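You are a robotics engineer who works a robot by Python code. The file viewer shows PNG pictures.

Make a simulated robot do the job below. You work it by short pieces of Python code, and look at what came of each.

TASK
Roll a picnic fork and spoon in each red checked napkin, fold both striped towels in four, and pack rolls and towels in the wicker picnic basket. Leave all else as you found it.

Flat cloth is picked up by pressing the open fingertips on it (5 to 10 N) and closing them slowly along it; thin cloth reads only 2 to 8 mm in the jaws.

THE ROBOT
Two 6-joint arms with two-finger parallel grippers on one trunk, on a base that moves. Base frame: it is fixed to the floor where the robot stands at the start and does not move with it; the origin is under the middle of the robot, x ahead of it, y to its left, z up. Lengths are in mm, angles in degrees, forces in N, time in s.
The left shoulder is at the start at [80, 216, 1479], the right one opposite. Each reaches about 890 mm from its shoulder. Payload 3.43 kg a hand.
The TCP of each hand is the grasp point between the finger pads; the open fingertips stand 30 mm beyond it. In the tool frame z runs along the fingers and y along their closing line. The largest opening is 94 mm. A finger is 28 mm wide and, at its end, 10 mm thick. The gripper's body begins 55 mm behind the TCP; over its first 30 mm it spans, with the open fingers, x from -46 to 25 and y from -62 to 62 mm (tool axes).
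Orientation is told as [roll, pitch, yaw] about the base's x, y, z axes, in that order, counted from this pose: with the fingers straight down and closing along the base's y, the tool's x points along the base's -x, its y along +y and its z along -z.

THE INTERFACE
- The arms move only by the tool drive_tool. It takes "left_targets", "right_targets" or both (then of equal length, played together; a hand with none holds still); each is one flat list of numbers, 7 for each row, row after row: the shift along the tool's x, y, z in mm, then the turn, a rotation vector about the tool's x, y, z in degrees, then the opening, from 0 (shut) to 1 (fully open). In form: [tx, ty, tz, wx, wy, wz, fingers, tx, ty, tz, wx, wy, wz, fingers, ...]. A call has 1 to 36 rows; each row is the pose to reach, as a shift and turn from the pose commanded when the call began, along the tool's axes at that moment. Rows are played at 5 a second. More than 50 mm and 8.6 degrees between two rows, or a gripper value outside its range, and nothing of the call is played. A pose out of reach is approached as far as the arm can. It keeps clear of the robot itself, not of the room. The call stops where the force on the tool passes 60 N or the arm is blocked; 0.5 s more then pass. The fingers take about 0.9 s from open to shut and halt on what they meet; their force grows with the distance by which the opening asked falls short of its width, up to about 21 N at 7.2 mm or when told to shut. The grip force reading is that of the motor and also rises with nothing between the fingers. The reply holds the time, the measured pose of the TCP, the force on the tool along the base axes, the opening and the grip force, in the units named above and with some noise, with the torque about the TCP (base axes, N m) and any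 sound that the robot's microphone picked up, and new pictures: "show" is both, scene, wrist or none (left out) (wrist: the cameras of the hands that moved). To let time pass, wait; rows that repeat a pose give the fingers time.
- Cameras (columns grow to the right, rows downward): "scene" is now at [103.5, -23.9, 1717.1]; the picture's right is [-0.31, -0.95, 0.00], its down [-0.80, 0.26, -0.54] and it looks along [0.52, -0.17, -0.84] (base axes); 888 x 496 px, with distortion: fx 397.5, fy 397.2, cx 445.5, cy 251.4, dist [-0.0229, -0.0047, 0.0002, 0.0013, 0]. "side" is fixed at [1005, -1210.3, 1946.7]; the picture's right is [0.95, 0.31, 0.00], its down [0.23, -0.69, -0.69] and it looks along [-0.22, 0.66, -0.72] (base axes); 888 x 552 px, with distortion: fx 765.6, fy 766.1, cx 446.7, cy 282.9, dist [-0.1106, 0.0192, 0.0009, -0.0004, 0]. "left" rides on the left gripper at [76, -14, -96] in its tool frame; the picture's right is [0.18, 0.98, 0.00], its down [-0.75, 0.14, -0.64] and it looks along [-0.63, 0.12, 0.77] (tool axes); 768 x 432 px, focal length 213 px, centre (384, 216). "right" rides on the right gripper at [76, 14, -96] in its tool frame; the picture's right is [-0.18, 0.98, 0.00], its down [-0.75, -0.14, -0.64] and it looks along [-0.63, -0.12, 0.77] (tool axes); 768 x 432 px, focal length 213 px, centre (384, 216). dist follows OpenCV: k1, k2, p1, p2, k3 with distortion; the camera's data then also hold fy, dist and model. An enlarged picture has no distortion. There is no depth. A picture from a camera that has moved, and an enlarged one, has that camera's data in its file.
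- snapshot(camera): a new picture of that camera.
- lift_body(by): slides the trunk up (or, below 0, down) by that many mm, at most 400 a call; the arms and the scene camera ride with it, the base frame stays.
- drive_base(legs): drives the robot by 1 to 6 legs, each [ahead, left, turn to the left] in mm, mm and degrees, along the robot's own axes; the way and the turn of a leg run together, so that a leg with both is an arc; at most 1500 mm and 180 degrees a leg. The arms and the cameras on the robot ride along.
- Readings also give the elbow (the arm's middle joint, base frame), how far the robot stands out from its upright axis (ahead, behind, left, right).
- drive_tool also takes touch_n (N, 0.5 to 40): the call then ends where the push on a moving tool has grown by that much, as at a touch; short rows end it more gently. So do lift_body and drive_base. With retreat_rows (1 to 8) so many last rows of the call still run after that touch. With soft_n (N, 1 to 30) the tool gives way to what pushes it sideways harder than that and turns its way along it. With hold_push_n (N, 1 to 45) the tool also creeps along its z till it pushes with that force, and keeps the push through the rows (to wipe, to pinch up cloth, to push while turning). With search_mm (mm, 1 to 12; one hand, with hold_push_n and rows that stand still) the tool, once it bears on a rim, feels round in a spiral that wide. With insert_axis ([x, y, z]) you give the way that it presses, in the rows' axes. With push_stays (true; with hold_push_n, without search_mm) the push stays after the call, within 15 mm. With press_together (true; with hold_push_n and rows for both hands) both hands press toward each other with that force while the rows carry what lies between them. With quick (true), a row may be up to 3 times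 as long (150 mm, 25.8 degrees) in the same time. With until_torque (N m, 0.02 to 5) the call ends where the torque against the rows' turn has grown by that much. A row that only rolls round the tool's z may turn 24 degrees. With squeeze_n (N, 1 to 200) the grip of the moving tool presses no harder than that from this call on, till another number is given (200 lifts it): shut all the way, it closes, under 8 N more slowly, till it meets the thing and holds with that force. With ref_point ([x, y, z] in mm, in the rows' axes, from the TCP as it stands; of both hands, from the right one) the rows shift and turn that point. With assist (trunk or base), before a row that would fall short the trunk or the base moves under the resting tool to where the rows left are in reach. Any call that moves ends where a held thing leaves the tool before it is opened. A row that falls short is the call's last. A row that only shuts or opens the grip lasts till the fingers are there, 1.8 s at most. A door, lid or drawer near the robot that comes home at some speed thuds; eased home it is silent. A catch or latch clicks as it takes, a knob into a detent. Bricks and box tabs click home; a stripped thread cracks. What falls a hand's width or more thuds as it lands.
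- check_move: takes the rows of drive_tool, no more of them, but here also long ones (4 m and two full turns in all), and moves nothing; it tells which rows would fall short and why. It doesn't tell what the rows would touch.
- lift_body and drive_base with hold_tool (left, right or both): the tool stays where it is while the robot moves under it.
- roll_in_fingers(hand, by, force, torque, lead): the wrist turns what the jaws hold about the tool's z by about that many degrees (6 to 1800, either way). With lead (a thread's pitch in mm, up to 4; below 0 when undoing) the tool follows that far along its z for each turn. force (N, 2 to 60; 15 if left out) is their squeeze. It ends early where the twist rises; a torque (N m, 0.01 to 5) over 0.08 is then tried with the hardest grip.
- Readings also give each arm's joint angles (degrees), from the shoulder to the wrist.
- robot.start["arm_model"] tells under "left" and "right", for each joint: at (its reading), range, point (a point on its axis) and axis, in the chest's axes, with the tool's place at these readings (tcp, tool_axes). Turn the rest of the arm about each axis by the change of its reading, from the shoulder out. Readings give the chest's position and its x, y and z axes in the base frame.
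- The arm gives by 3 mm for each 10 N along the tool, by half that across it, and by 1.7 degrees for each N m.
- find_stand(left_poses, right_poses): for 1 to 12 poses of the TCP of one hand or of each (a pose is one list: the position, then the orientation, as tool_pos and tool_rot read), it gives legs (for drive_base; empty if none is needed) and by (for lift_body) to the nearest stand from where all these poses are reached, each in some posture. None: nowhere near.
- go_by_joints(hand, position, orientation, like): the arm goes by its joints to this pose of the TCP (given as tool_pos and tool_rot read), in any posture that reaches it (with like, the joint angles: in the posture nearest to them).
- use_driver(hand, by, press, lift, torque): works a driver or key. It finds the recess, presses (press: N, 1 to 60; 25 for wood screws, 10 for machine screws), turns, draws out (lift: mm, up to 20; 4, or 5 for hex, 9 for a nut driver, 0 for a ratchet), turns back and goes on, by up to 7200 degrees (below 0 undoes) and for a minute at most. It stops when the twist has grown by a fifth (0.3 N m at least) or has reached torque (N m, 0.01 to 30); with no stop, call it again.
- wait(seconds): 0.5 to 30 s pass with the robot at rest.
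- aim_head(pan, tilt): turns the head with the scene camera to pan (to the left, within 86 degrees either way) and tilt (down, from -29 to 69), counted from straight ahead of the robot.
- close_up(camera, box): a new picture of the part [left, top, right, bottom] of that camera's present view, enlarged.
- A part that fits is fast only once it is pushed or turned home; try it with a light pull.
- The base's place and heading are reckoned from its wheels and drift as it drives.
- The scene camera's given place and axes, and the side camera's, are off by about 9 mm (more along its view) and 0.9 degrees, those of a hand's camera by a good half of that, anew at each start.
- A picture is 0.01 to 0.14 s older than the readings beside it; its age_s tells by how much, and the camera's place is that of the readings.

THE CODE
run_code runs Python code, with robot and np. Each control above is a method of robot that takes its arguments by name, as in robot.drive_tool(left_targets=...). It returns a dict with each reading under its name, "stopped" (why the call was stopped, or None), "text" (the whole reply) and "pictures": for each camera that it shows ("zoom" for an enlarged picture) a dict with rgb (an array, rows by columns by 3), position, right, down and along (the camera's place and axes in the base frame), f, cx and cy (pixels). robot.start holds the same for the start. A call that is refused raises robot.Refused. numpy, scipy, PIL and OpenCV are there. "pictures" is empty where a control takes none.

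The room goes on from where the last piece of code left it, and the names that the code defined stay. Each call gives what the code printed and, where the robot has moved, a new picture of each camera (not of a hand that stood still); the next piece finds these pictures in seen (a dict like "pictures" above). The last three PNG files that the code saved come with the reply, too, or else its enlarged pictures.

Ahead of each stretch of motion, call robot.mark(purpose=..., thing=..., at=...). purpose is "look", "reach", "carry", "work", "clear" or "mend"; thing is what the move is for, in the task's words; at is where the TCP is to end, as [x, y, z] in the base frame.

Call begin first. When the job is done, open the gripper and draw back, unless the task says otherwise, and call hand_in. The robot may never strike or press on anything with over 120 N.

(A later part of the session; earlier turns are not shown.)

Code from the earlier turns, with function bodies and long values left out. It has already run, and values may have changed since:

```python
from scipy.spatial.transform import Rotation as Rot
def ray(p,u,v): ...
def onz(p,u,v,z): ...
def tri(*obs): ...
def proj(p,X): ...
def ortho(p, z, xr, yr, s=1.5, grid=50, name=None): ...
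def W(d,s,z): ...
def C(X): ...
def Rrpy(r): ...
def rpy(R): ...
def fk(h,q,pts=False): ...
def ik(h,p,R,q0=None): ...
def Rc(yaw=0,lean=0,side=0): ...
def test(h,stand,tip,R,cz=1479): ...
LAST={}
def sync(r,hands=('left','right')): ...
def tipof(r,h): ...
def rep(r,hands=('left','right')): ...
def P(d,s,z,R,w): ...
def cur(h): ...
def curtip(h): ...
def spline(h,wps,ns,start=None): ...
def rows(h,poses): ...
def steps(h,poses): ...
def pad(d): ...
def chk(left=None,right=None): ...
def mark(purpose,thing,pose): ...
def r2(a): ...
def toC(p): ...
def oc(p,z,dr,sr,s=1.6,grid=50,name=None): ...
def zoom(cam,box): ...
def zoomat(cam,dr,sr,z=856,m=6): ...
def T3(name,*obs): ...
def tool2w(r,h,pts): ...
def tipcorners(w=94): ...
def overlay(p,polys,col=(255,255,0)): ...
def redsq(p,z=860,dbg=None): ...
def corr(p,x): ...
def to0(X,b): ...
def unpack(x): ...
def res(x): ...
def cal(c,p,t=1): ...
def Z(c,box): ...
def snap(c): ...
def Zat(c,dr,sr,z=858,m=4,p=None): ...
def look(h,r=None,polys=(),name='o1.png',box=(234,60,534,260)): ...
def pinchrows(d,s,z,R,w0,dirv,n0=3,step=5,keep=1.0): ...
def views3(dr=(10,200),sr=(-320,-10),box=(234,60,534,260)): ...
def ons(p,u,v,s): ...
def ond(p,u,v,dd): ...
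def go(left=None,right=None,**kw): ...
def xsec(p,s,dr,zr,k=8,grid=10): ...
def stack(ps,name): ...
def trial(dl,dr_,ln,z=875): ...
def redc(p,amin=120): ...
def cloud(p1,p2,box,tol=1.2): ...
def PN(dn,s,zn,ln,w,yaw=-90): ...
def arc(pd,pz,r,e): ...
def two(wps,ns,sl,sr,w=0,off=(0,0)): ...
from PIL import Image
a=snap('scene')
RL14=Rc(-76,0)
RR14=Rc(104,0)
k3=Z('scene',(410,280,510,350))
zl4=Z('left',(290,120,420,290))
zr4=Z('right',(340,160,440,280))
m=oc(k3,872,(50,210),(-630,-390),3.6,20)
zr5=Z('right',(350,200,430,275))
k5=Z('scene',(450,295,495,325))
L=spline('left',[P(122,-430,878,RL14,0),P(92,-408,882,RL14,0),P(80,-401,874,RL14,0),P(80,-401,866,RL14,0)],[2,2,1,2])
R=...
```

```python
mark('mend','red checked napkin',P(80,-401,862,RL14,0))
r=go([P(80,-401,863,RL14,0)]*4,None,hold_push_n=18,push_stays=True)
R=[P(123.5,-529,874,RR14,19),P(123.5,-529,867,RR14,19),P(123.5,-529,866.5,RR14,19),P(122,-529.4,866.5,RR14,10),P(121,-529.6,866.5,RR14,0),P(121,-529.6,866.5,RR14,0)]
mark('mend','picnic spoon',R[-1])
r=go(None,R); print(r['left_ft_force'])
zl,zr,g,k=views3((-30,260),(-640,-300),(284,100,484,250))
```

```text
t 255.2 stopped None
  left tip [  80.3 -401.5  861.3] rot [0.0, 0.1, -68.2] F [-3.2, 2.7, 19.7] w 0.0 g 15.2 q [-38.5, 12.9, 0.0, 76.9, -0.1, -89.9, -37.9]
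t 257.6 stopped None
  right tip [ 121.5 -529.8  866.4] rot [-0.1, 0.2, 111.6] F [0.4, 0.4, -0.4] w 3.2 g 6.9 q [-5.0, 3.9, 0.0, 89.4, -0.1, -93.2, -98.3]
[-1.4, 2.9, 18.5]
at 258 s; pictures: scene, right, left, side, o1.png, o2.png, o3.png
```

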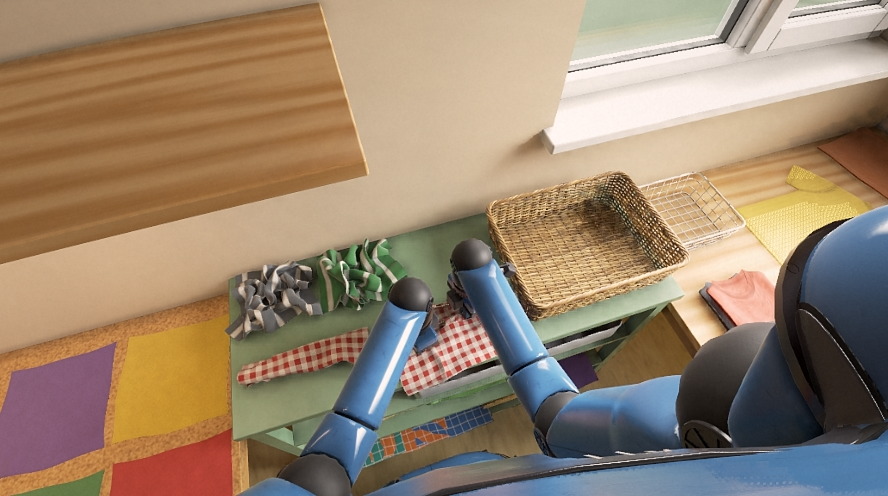

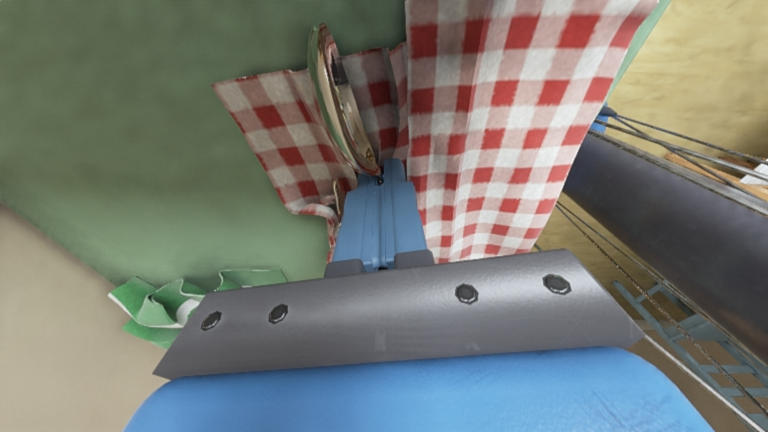

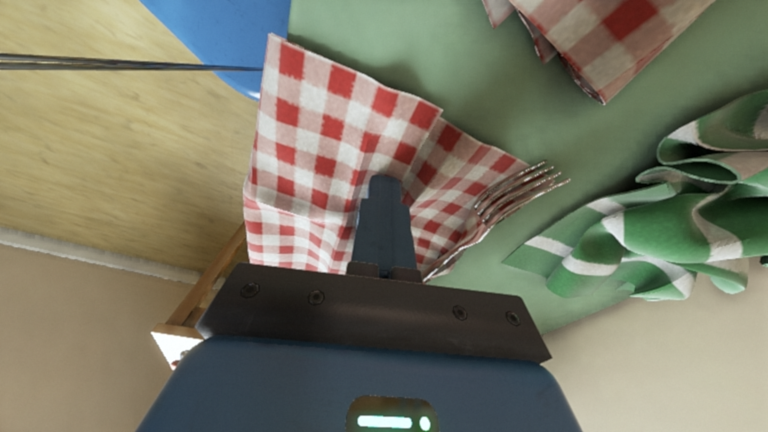

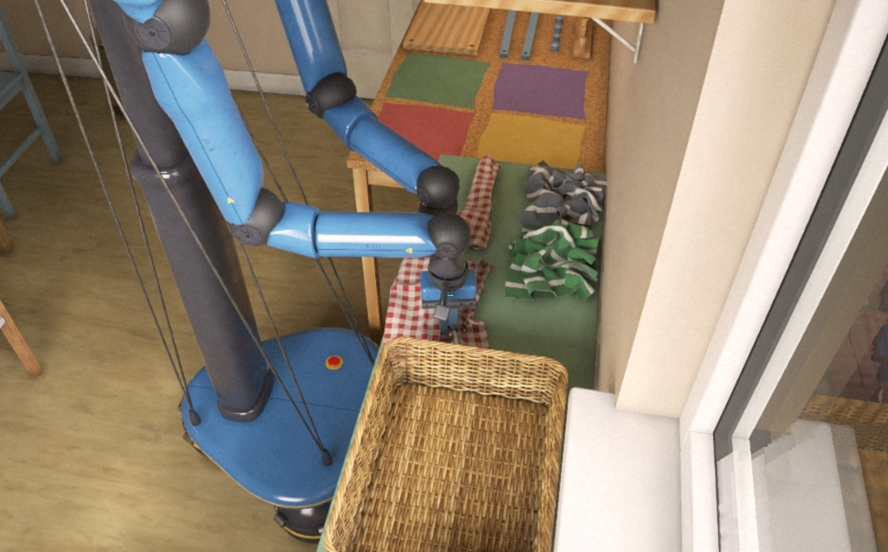

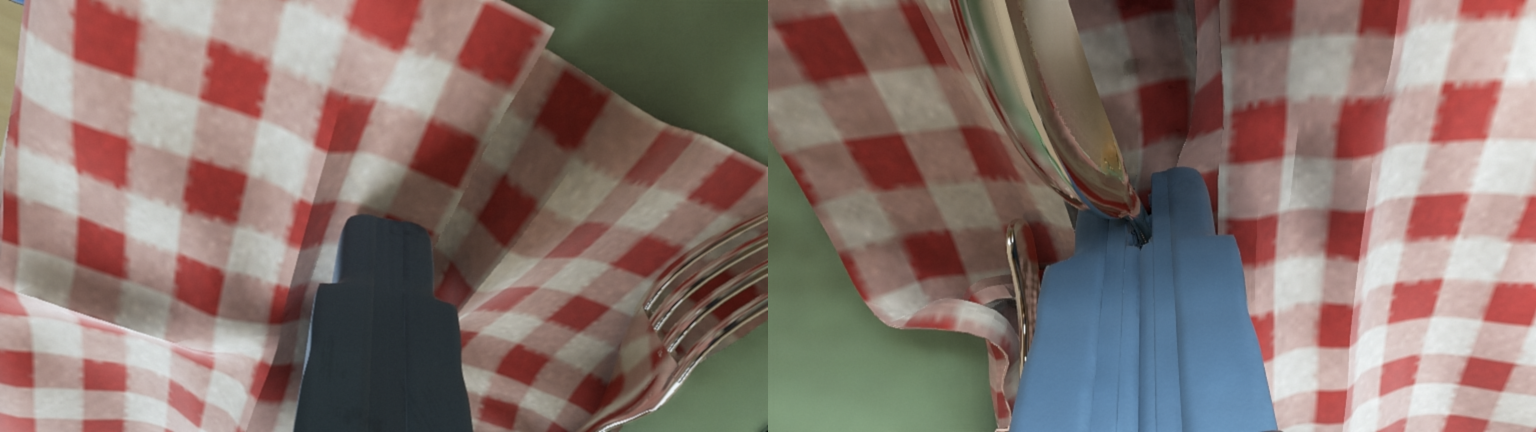

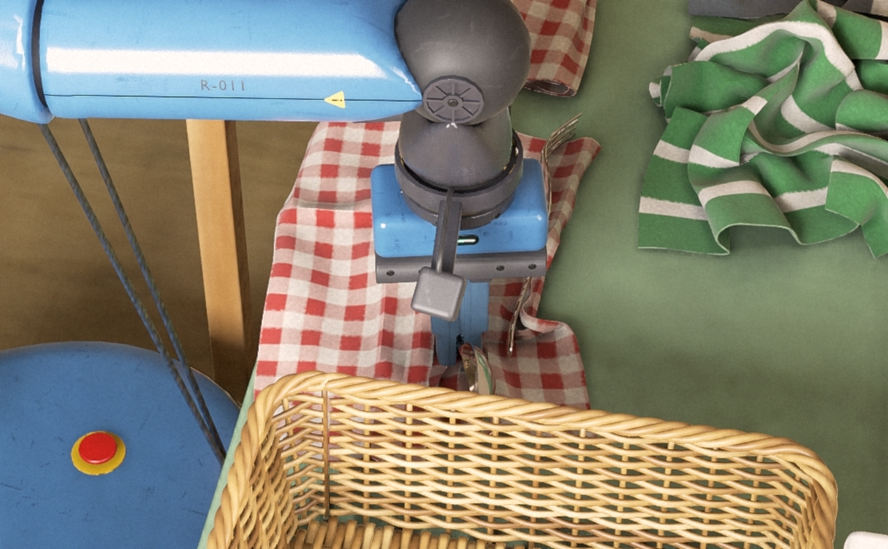

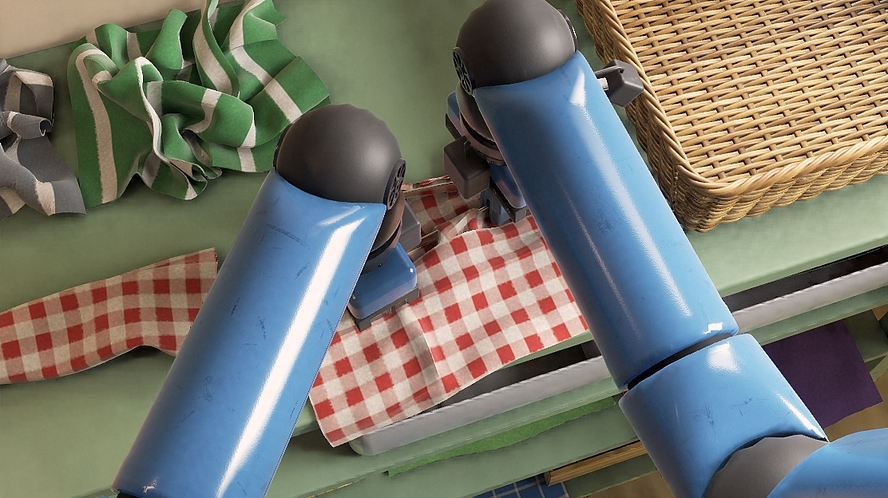

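```python
R=[P(121+0.27*x,-529.6-0.96*x,866.5+0.38*x,RR14,0) for x in np.arange(5,61,5)]
mark('mend','picnic spoon',R[-1])
r=go(None,R,touch_n=14); print(r['left_ft_force'],tipof(r,'left'))
zl,zr,g,k=views3((-30,260),(-640,-300),(234,80,534,300))
```

```text
t 260.7 stopped None
  right tip [ 137.5 -586.9  888.6] rot [-0.1, 0.0, 111.9] F [-1.3, 2.9, -3.4] w 3.2 g 6.5 q [3.6, 6.2, 0.0, 90.6, 0.0, -96.7, -107.2]
[-0.2, 0.4, 17.5] [  80.8 -402.3  861.3]
at 261 s; pictures: scene, right, side, o1.png, o2.png, o3.png
```

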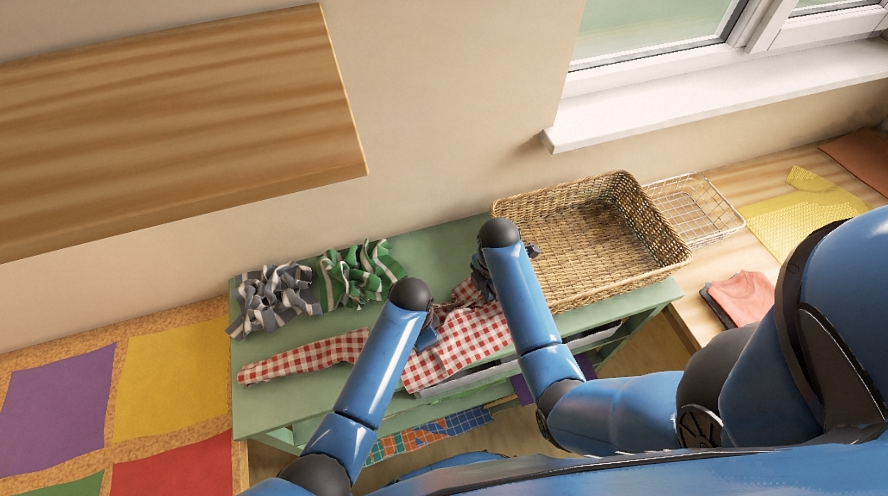

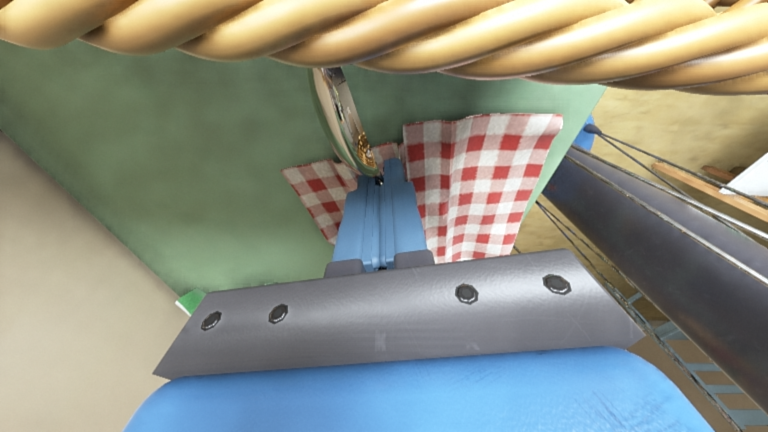

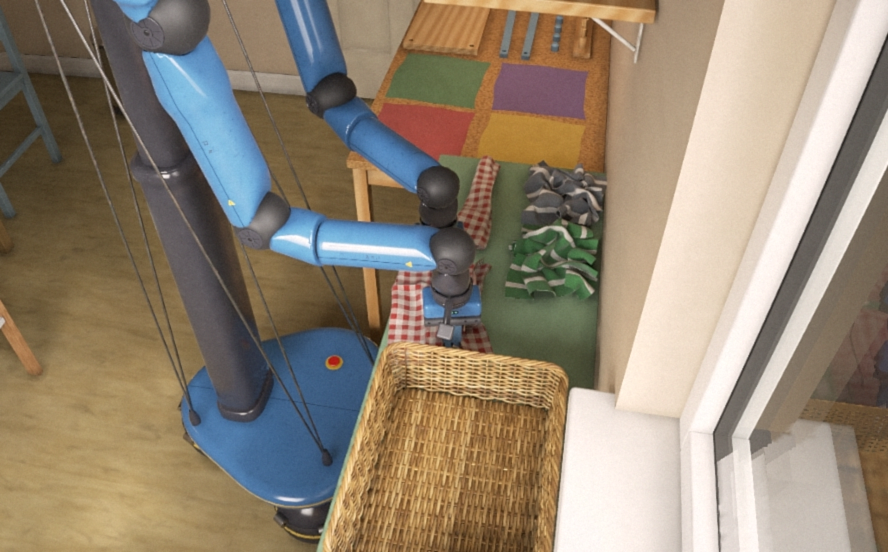

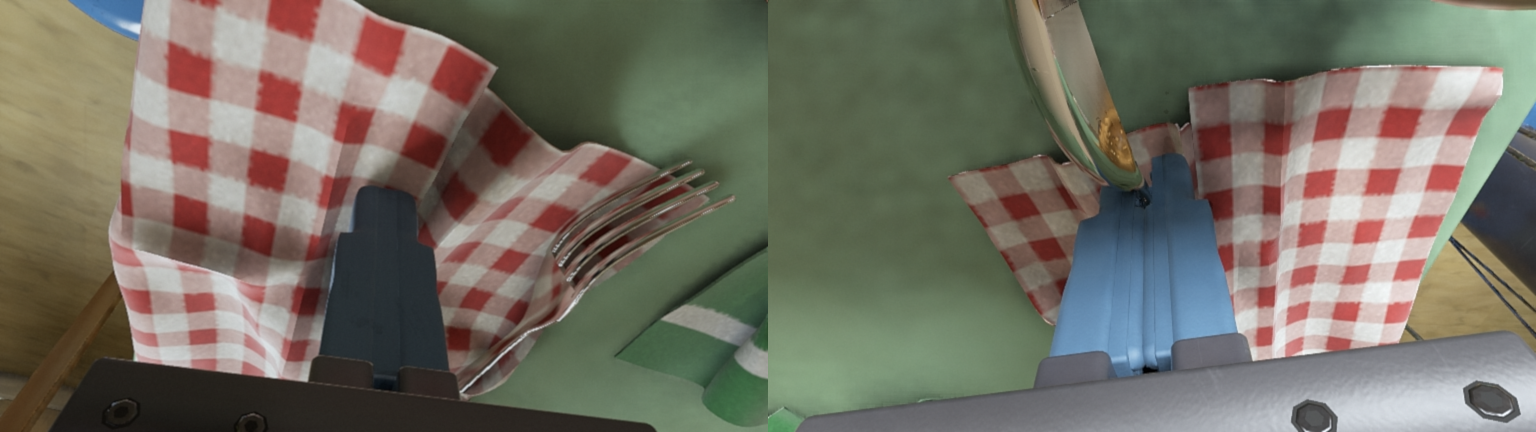

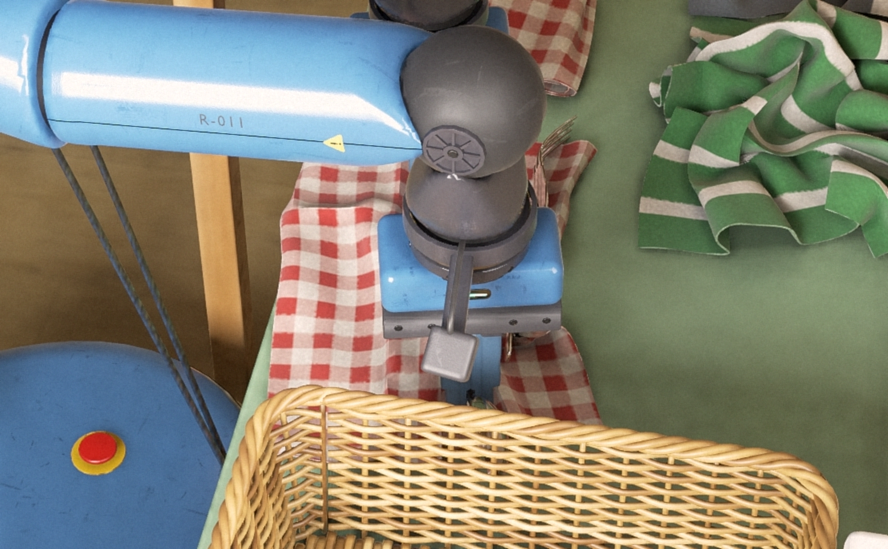

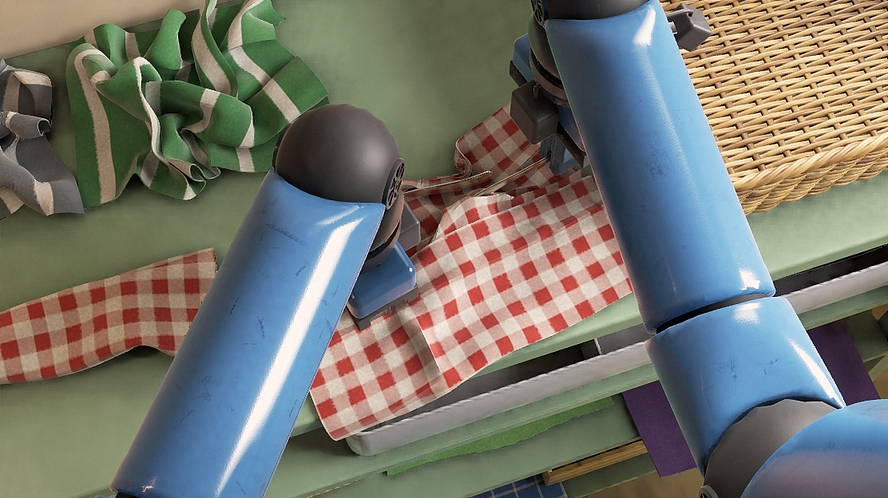

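```python
k3=Z('scene',(420,270,520,340)); Image.fromarray(k3['rgb']).save('a.png')
sc=snap('scene')
m=np.hstack([oc(a,964,(0,380),(-1080,-600),0.9,50),oc(sc,964,(0,380),(-1080,-600),0.9,50)]); Image.fromarray(m).save('b.png')
g3=Z('side',(410,300,510,380)); Image.fromarray(g3['rgb']).save('c.png')
rr=snap('right'); print(C(rr['position']))
```

```text
[ 142.2 -655.  1005.7]
at 261 s; pictures: a.png, b.png, c.png
```

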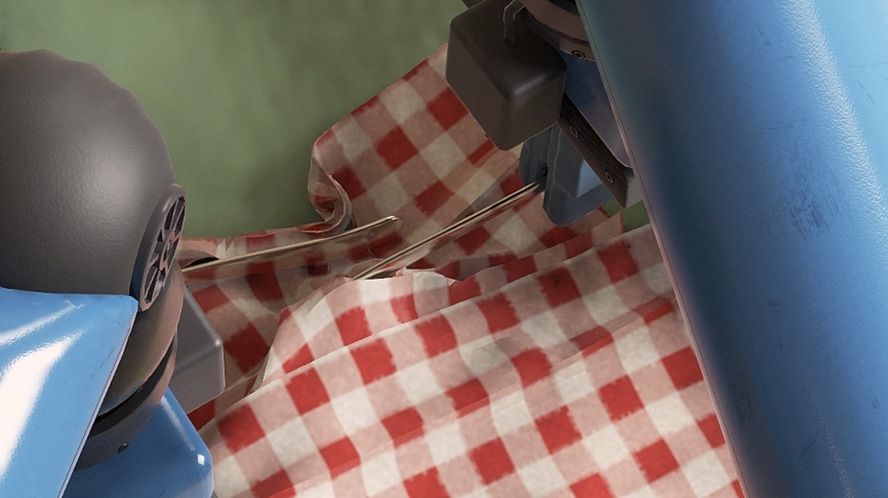

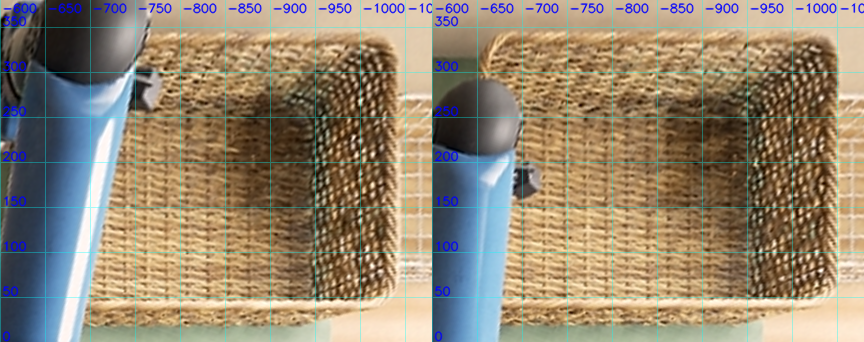

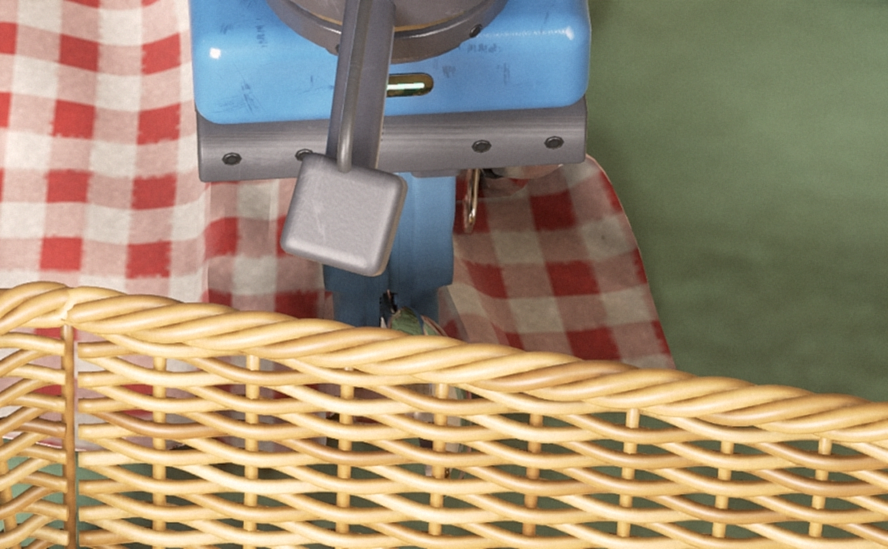

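```python
def sp(th,r_,z): 
    t=np.radians(th);return P(117+r_*np.sin(t),-502-r_*np.cos(t),z,Rc(90+th,0),0)
R=spline('right',[sp(21,86,890),sp(31,97,892),sp(41,118,895),sp(48,142,898)],[2,2,3,3])
chk(None,R)
print([np.round(C(p[0]+72*(p[1][:,0]))[:2]) for p in R])
```

```text
{'right': (10, (np.float64(10.5), np.float64(5.0)))} every row is in reach
[array([ 163., -652.]), array([ 174., -650.]), array([ 188., -648.]), array([ 204., -647.]), array([ 217., -646.]), array([ 229., -646.]), array([ 242., -645.]), array([ 253., -645.]), array([ 265., -645.]), array([ 276., -645.])]
at 261 s; pictures: scene, side
```

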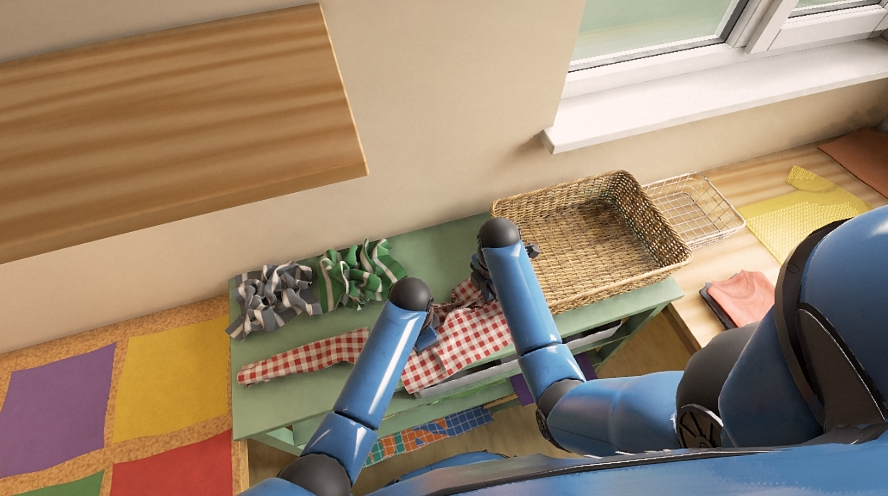

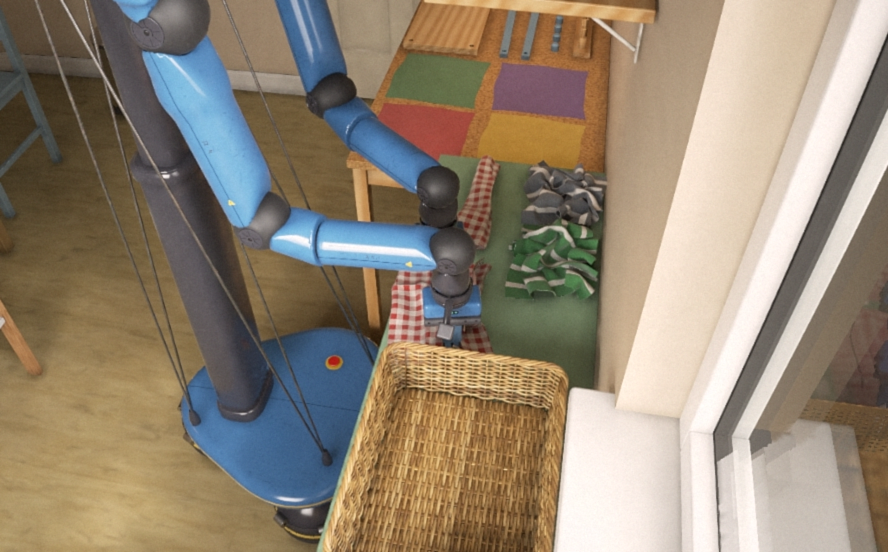

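```python
mark('mend','picnic spoon',R[-1])
r=go(None,R); print(r['left_ft_force'],tipof(r,'left'))
zl,zr,g,k=views3((-30,260),(-640,-300),(234,80,534,300))
```

```text
t 263.2 stopped None
  right tip [ 221.4 -596.   896.9] rot [-0.1, -0.2, 145.7] F [-5.9, 4.6, -3.2] w 3.2 g 6.3 q [4.2, 20.5, 0.0, 72.4, 0.2, -93.0, -141.6]
[2.1, -2.7, 17.9] [  81.9 -403.8  861.3]
at 264 s; pictures: scene, right, side, o1.png, o2.png, o3.png
```

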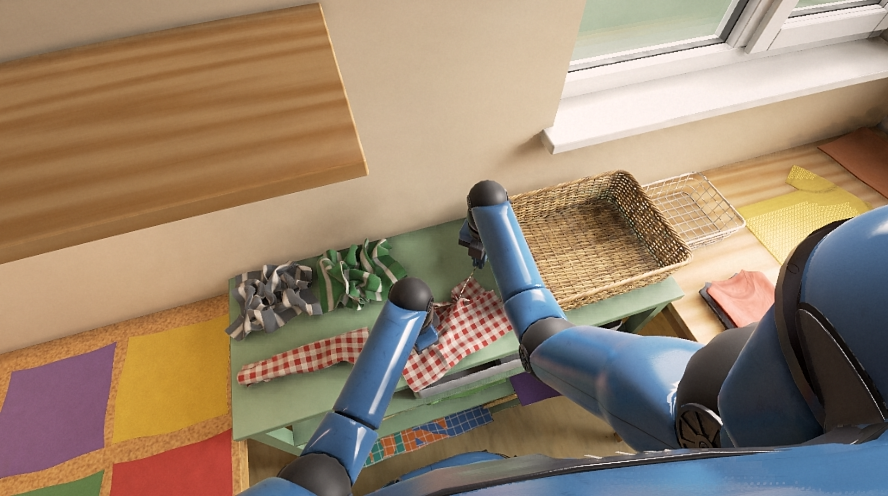

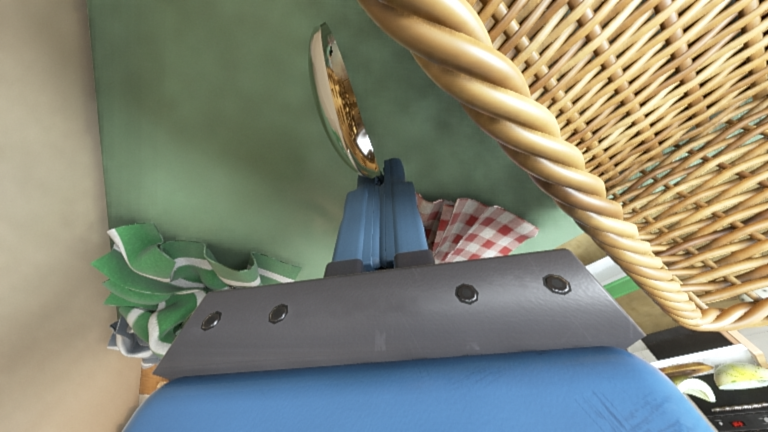

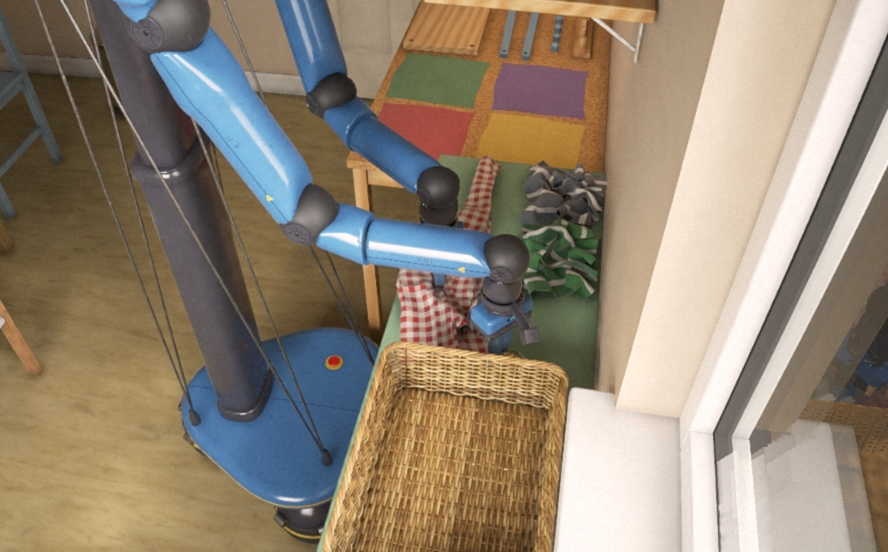

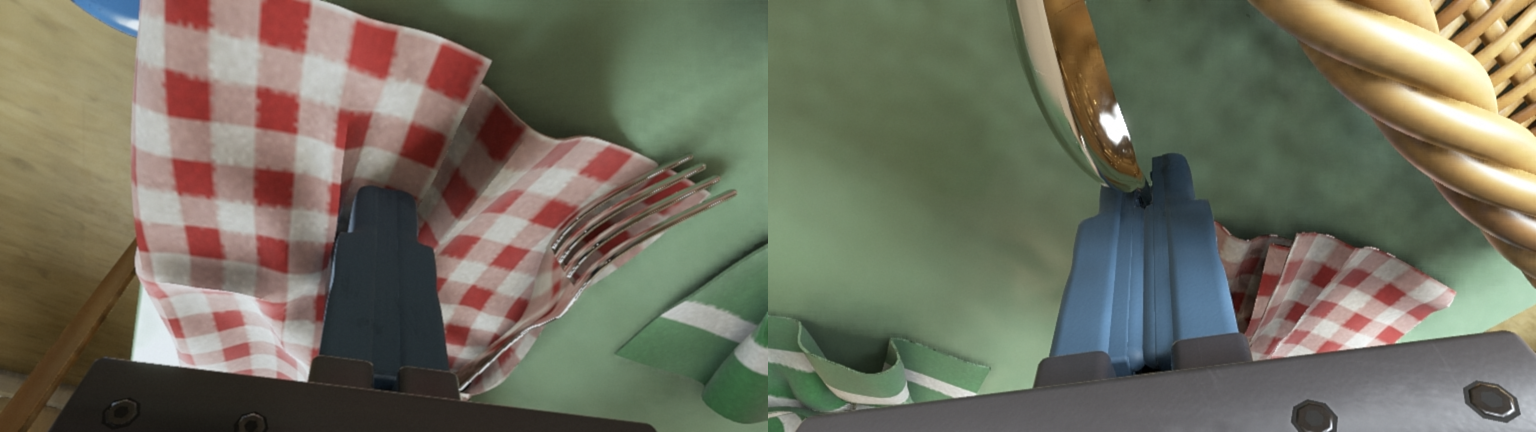

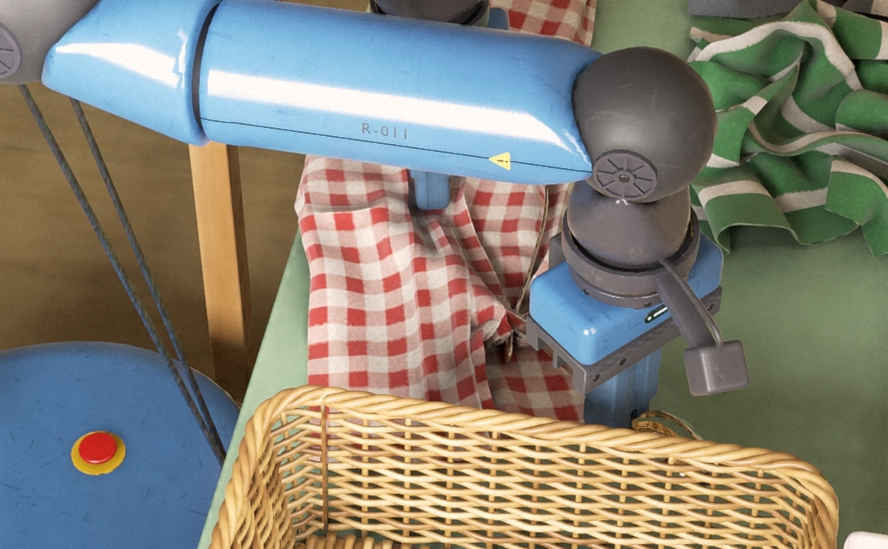

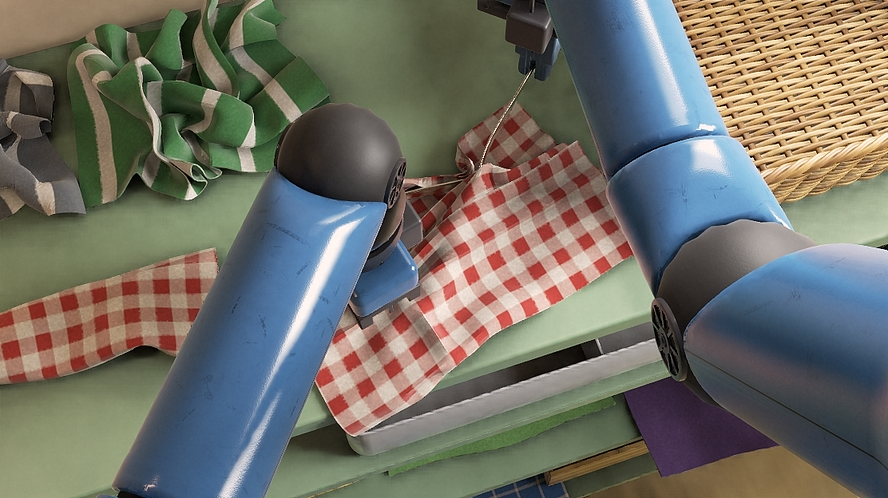

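```python
k3=Z('scene',(435,255,505,315)); Image.fromarray(k3['rgb']).save('a.png')
g3=Z('side',(440,295,500,355)); Image.fromarray(g3['rgb']).save('b.png')
zr5=Z('right',(280,10,420,200)); Image.fromarray(zr5['rgb']).save('c.png')
```

```text
at 264 s; pictures: a.png, b.png, c.png
```

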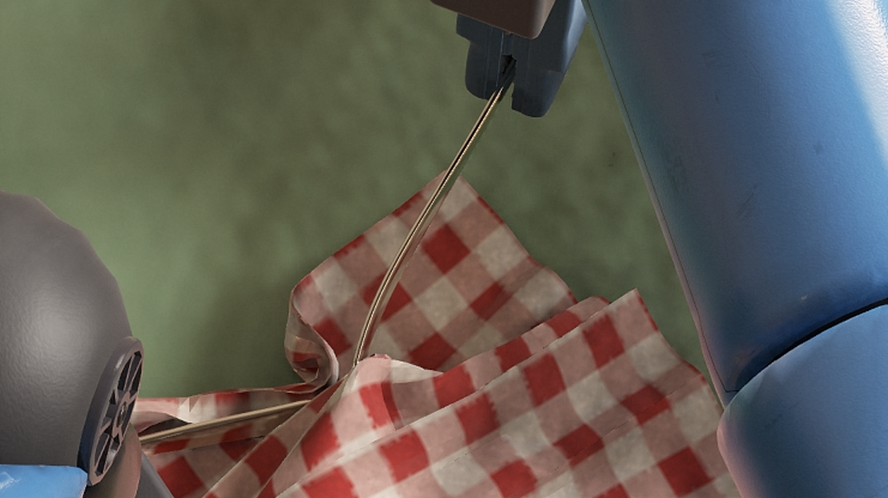

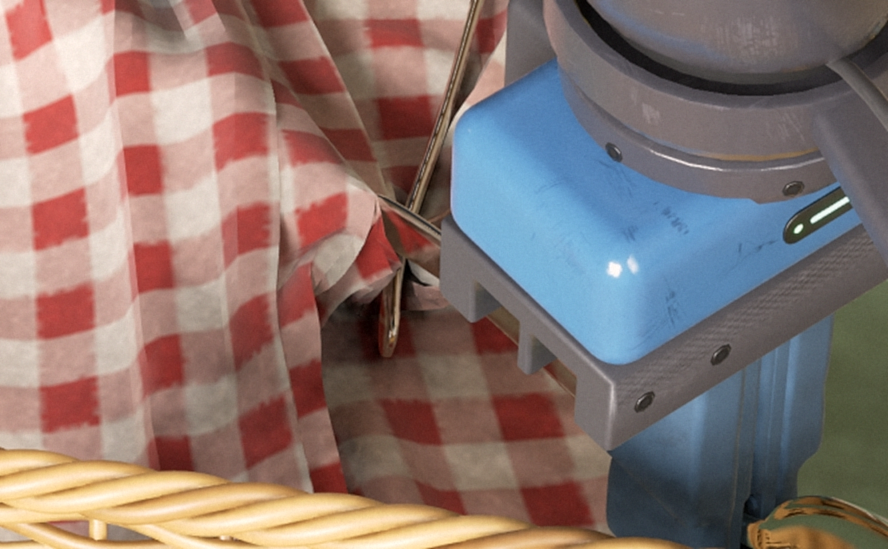

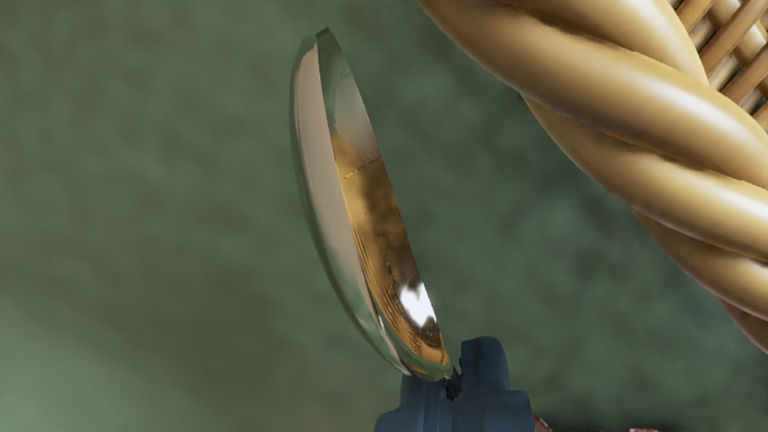

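```python
R=spline('right',[P(253,-600,899,Rc(148,0),0)],[6])
mark('mend','picnic spoon',R[-1])
r=go(None,R); print(r['left_ft_force'],tipof(r,'left'))
zl,zr,g,k=views3((-30,330),(-640,-300),(234,0,534,260))
```

```text
t 265.4 stopped None
  right tip [ 253.8 -601.9  899.4] rot [-0.1, 0.0, 155.7] F [-0.9, 0.0, -2.2] w 3.2 g 6.0 q [4.5, 26.6, 0.0, 63.4, 0.1, -90.0, -152.0]
[1.2, -1.8, 18.7] [  81.7 -403.7  861.3]
at 265 s; pictures: scene, right, side, o1.png, o2.png, o3.png
```

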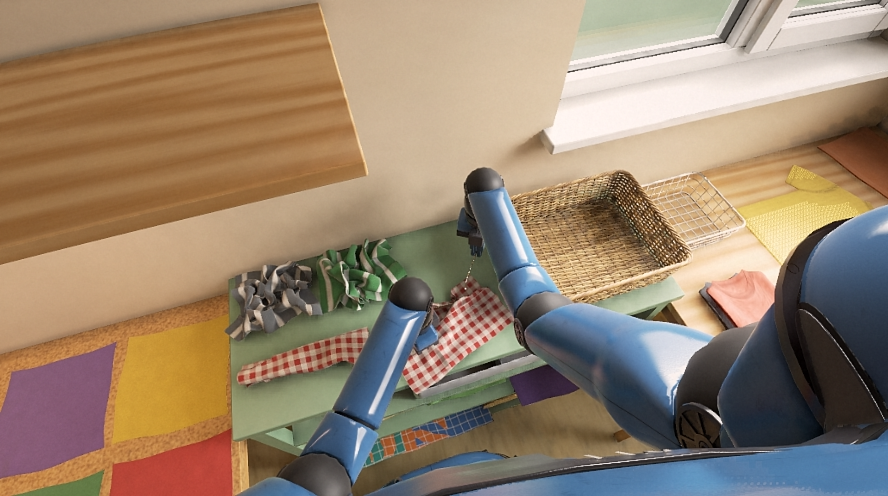

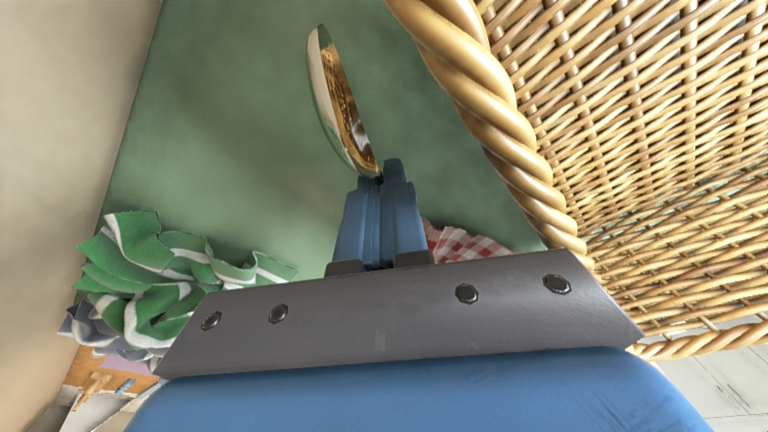

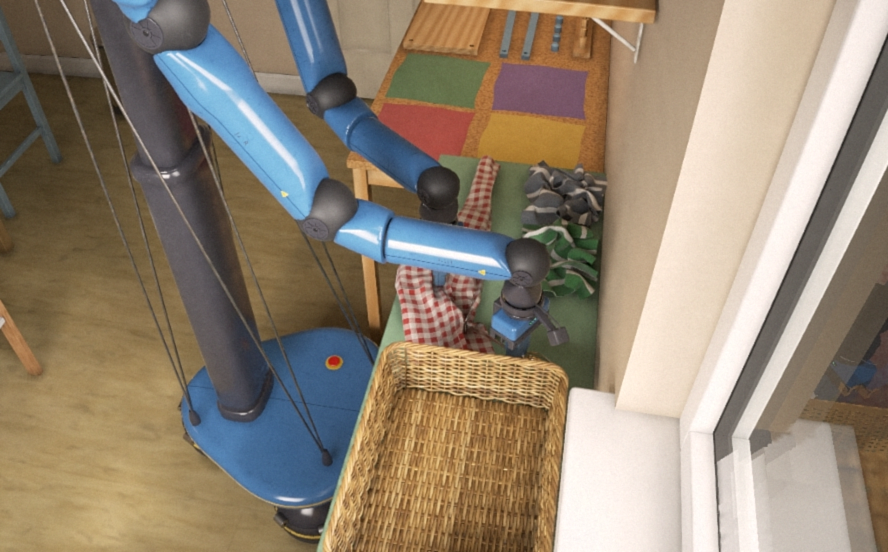

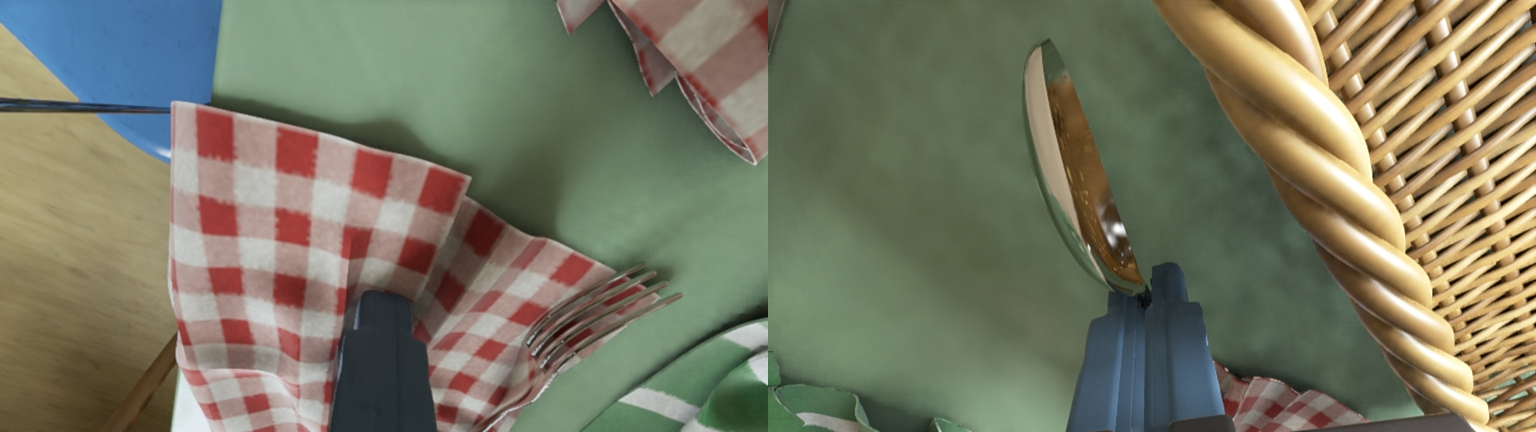

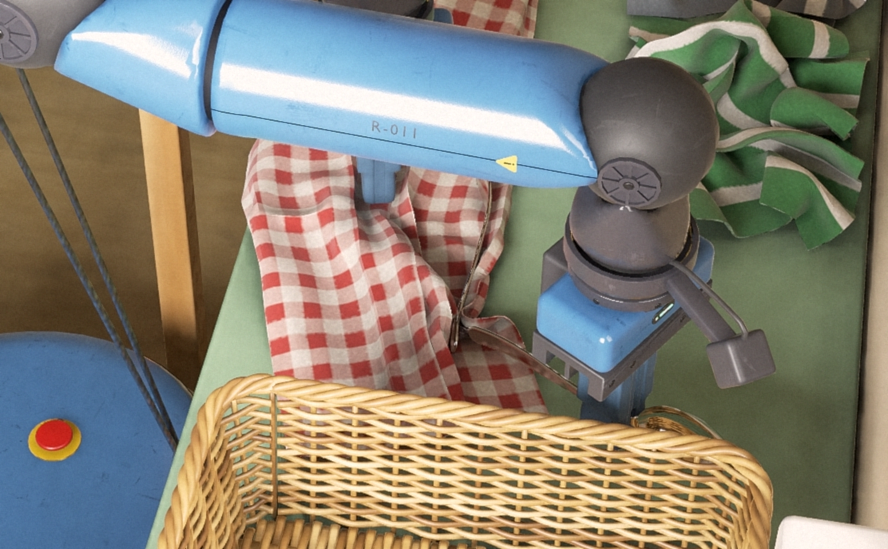

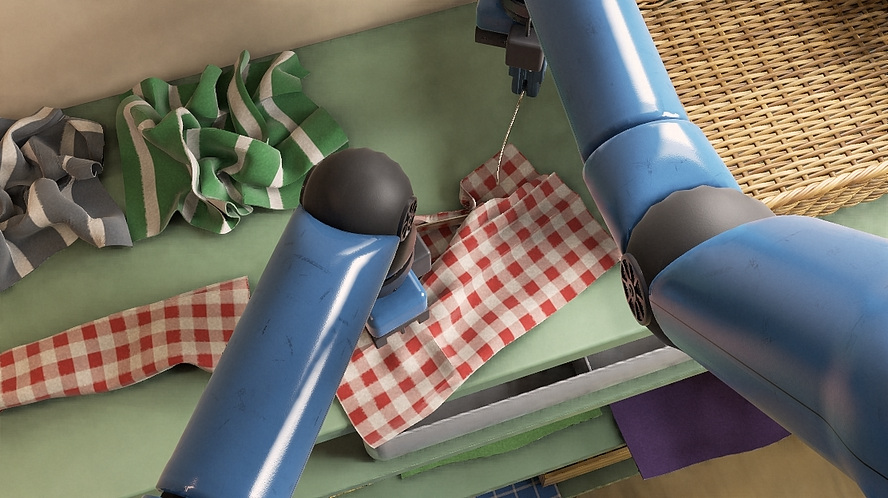

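```python
def roll_x(R_,deg): return R_@Rot.from_euler('x',deg,degrees=True).as_matrix()
Rp=roll_x(Rc(110,0),16)
zc=lambda R_: C(W(0,0,0)+100*R_[:,2])
print(zc(Rp), zc(roll_x(Rc(110,0),-16)))
```

```text
[ 25.9   9.4 -96.1] [-25.9  -9.4 -96.1]
at 265 s; pictures: none, as the robot has not moved
```

```python
Rp=roll_x(Rc(108,0),-16)
R=spline('right',[P(260,-572,892,roll_x(Rc(122,0),-10),0),P(258,-556,876,Rp,0),P(258,-556,868,Rp,0)],[4,3,2])
R+=[P(261,-555,869,Rp,12),P(266,-553,871,Rp,28),P(270,-552,873,Rp,40),P(270,-552,873,Rp,40)]
chk(None,R)
print([np.round(C(p[0]+72*(p[1][:,0]))[:2]) for p in R])
```

```text
{'right': (13, (np.float64(9.4), np.float64(7.0)))} right hand would fall short: row 7, 8, 9, 10, 11, 12, 13 (row 7: the arm is stretched; short by 5.0 mm and 3.0 degrees; the last pose is in reach with the trunk moved by -150.0 mm; with assist the robot looks for a place from which the rows are in reach)
[array([ 313., -636.]), array([ 311., -634.]), array([ 307., -632.]), array([ 303., -630.]), array([ 298., -626.]), array([ 293., -623.]), array([ 288., -622.]), array([ 288., -622.]), array([ 288., -622.]), array([ 291., -621.]), array([ 296., -619.]), array([ 300., -618.]), array([ 300., -618.])]
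at 265 s; pictures: scene, side
```

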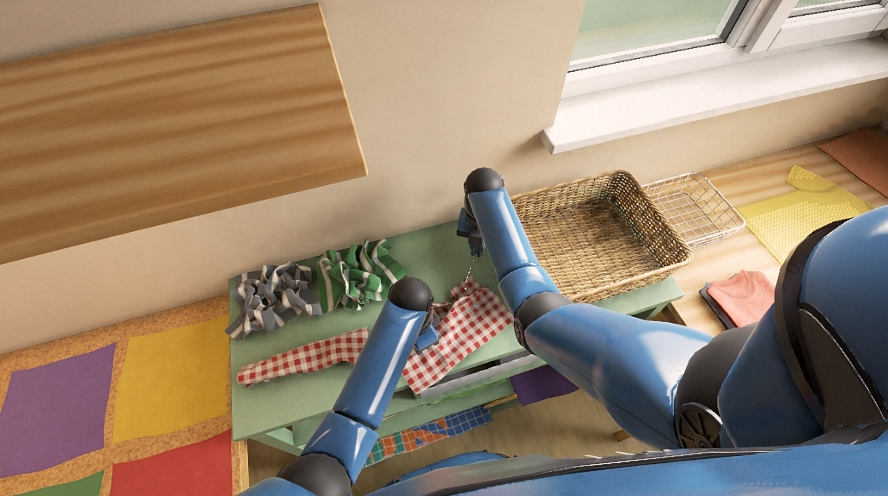

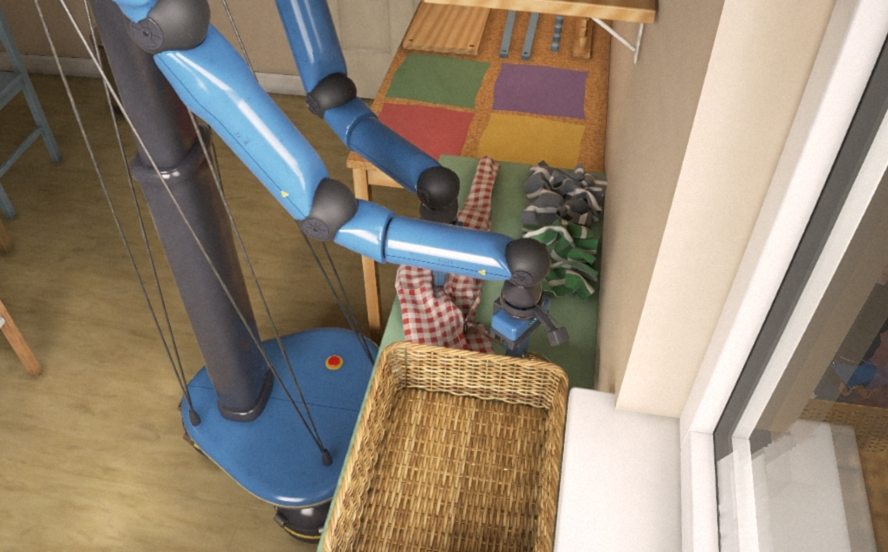

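```python
for th,ln,d0 in [(22,14,248),(22,12,248),(25,15,244)]:
    Rp=roll_x(Rc(90+th,0),-ln)
    R=spline('right',[P(d0+2,-574,892,roll_x(Rc(124,0),-ln*0.6),0),P(d0,-558,876,Rp,0),P(d0,-558,868,Rp,0)],[4,3,2])
    R+=[P(d0+3,-557,869,Rp,12),P(d0+7,-555,871,Rp,28),P(d0+10,-554,873,Rp,40),P(d0+10,-554,873,Rp,40)]
    chk(None,R)
```

```text
{'right': (13, (np.float64(9.0), np.float64(6.4)))} every row is in reach
{'right': (13, (np.float64(9.0), np.float64(6.3)))} every row is in reach
{'right': (13, (np.float64(9.2), np.float64(6.4)))} every row is in reach
at 265 s; pictures: scene, side
```

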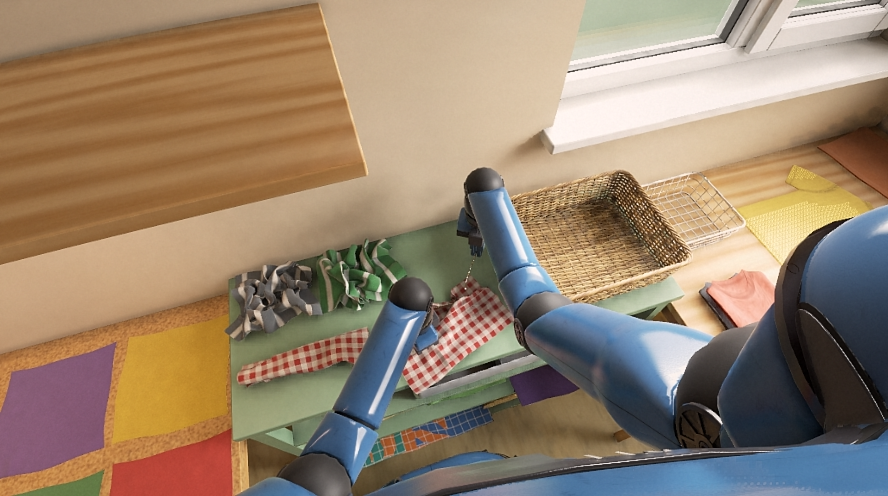

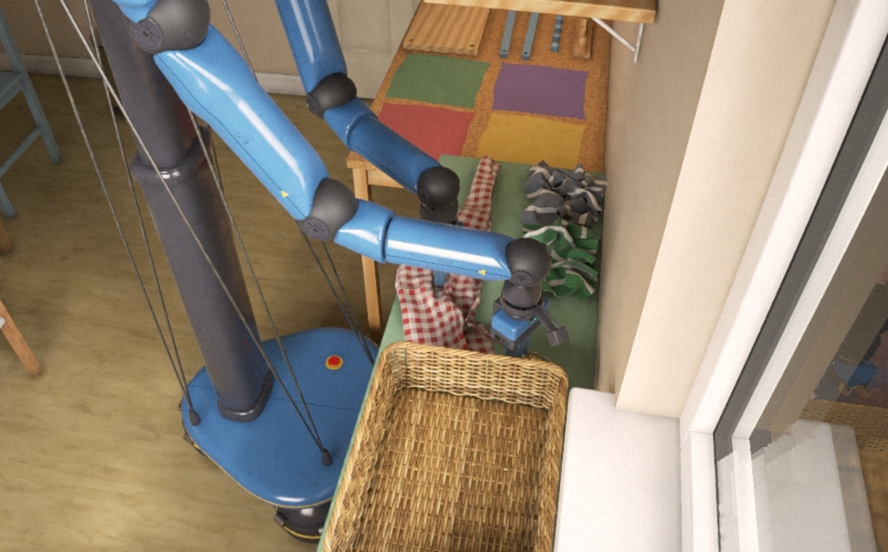

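```python
m0=oc(k,864,(-40,260),(-650,-310),2.5,20); Image.fromarray(m0).save('a.png')
th,ln,d0=22,14,248
Rp=roll_x(Rc(90+th,0),-ln)
R=spline('right',[P(d0+2,-574,892,roll_x(Rc(124,0),-ln*0.6),0),P(d0,-558,876,Rp,0),P(d0,-558,868,Rp,0)],[4,3,2])
R+=[P(d0+3,-557,869,Rp,12),P(d0+7,-555,871,Rp,28),P(d0+10,-554,873,Rp,40),P(d0+10,-554,874,Rp,40)]
mark('mend','picnic spoon',R[-1])
r=go(None,R)
zr=Z('right',(234,0,534,260)); Image.fromarray(zr['rgb']).save('b.png')
```

```text
t 268.2 stopped None
  right tip [ 258.9 -555.   874.7] rot [14.0, 0.2, 119.6] F [-0.3, 0.2, -2.0] w 40.2 g 0.0 q [-2.8, 48.4, 0.0, 17.3, -4.7, -79.1, -107.1]
at 268 s; pictures: scene, right, side, a.png, b.png
```

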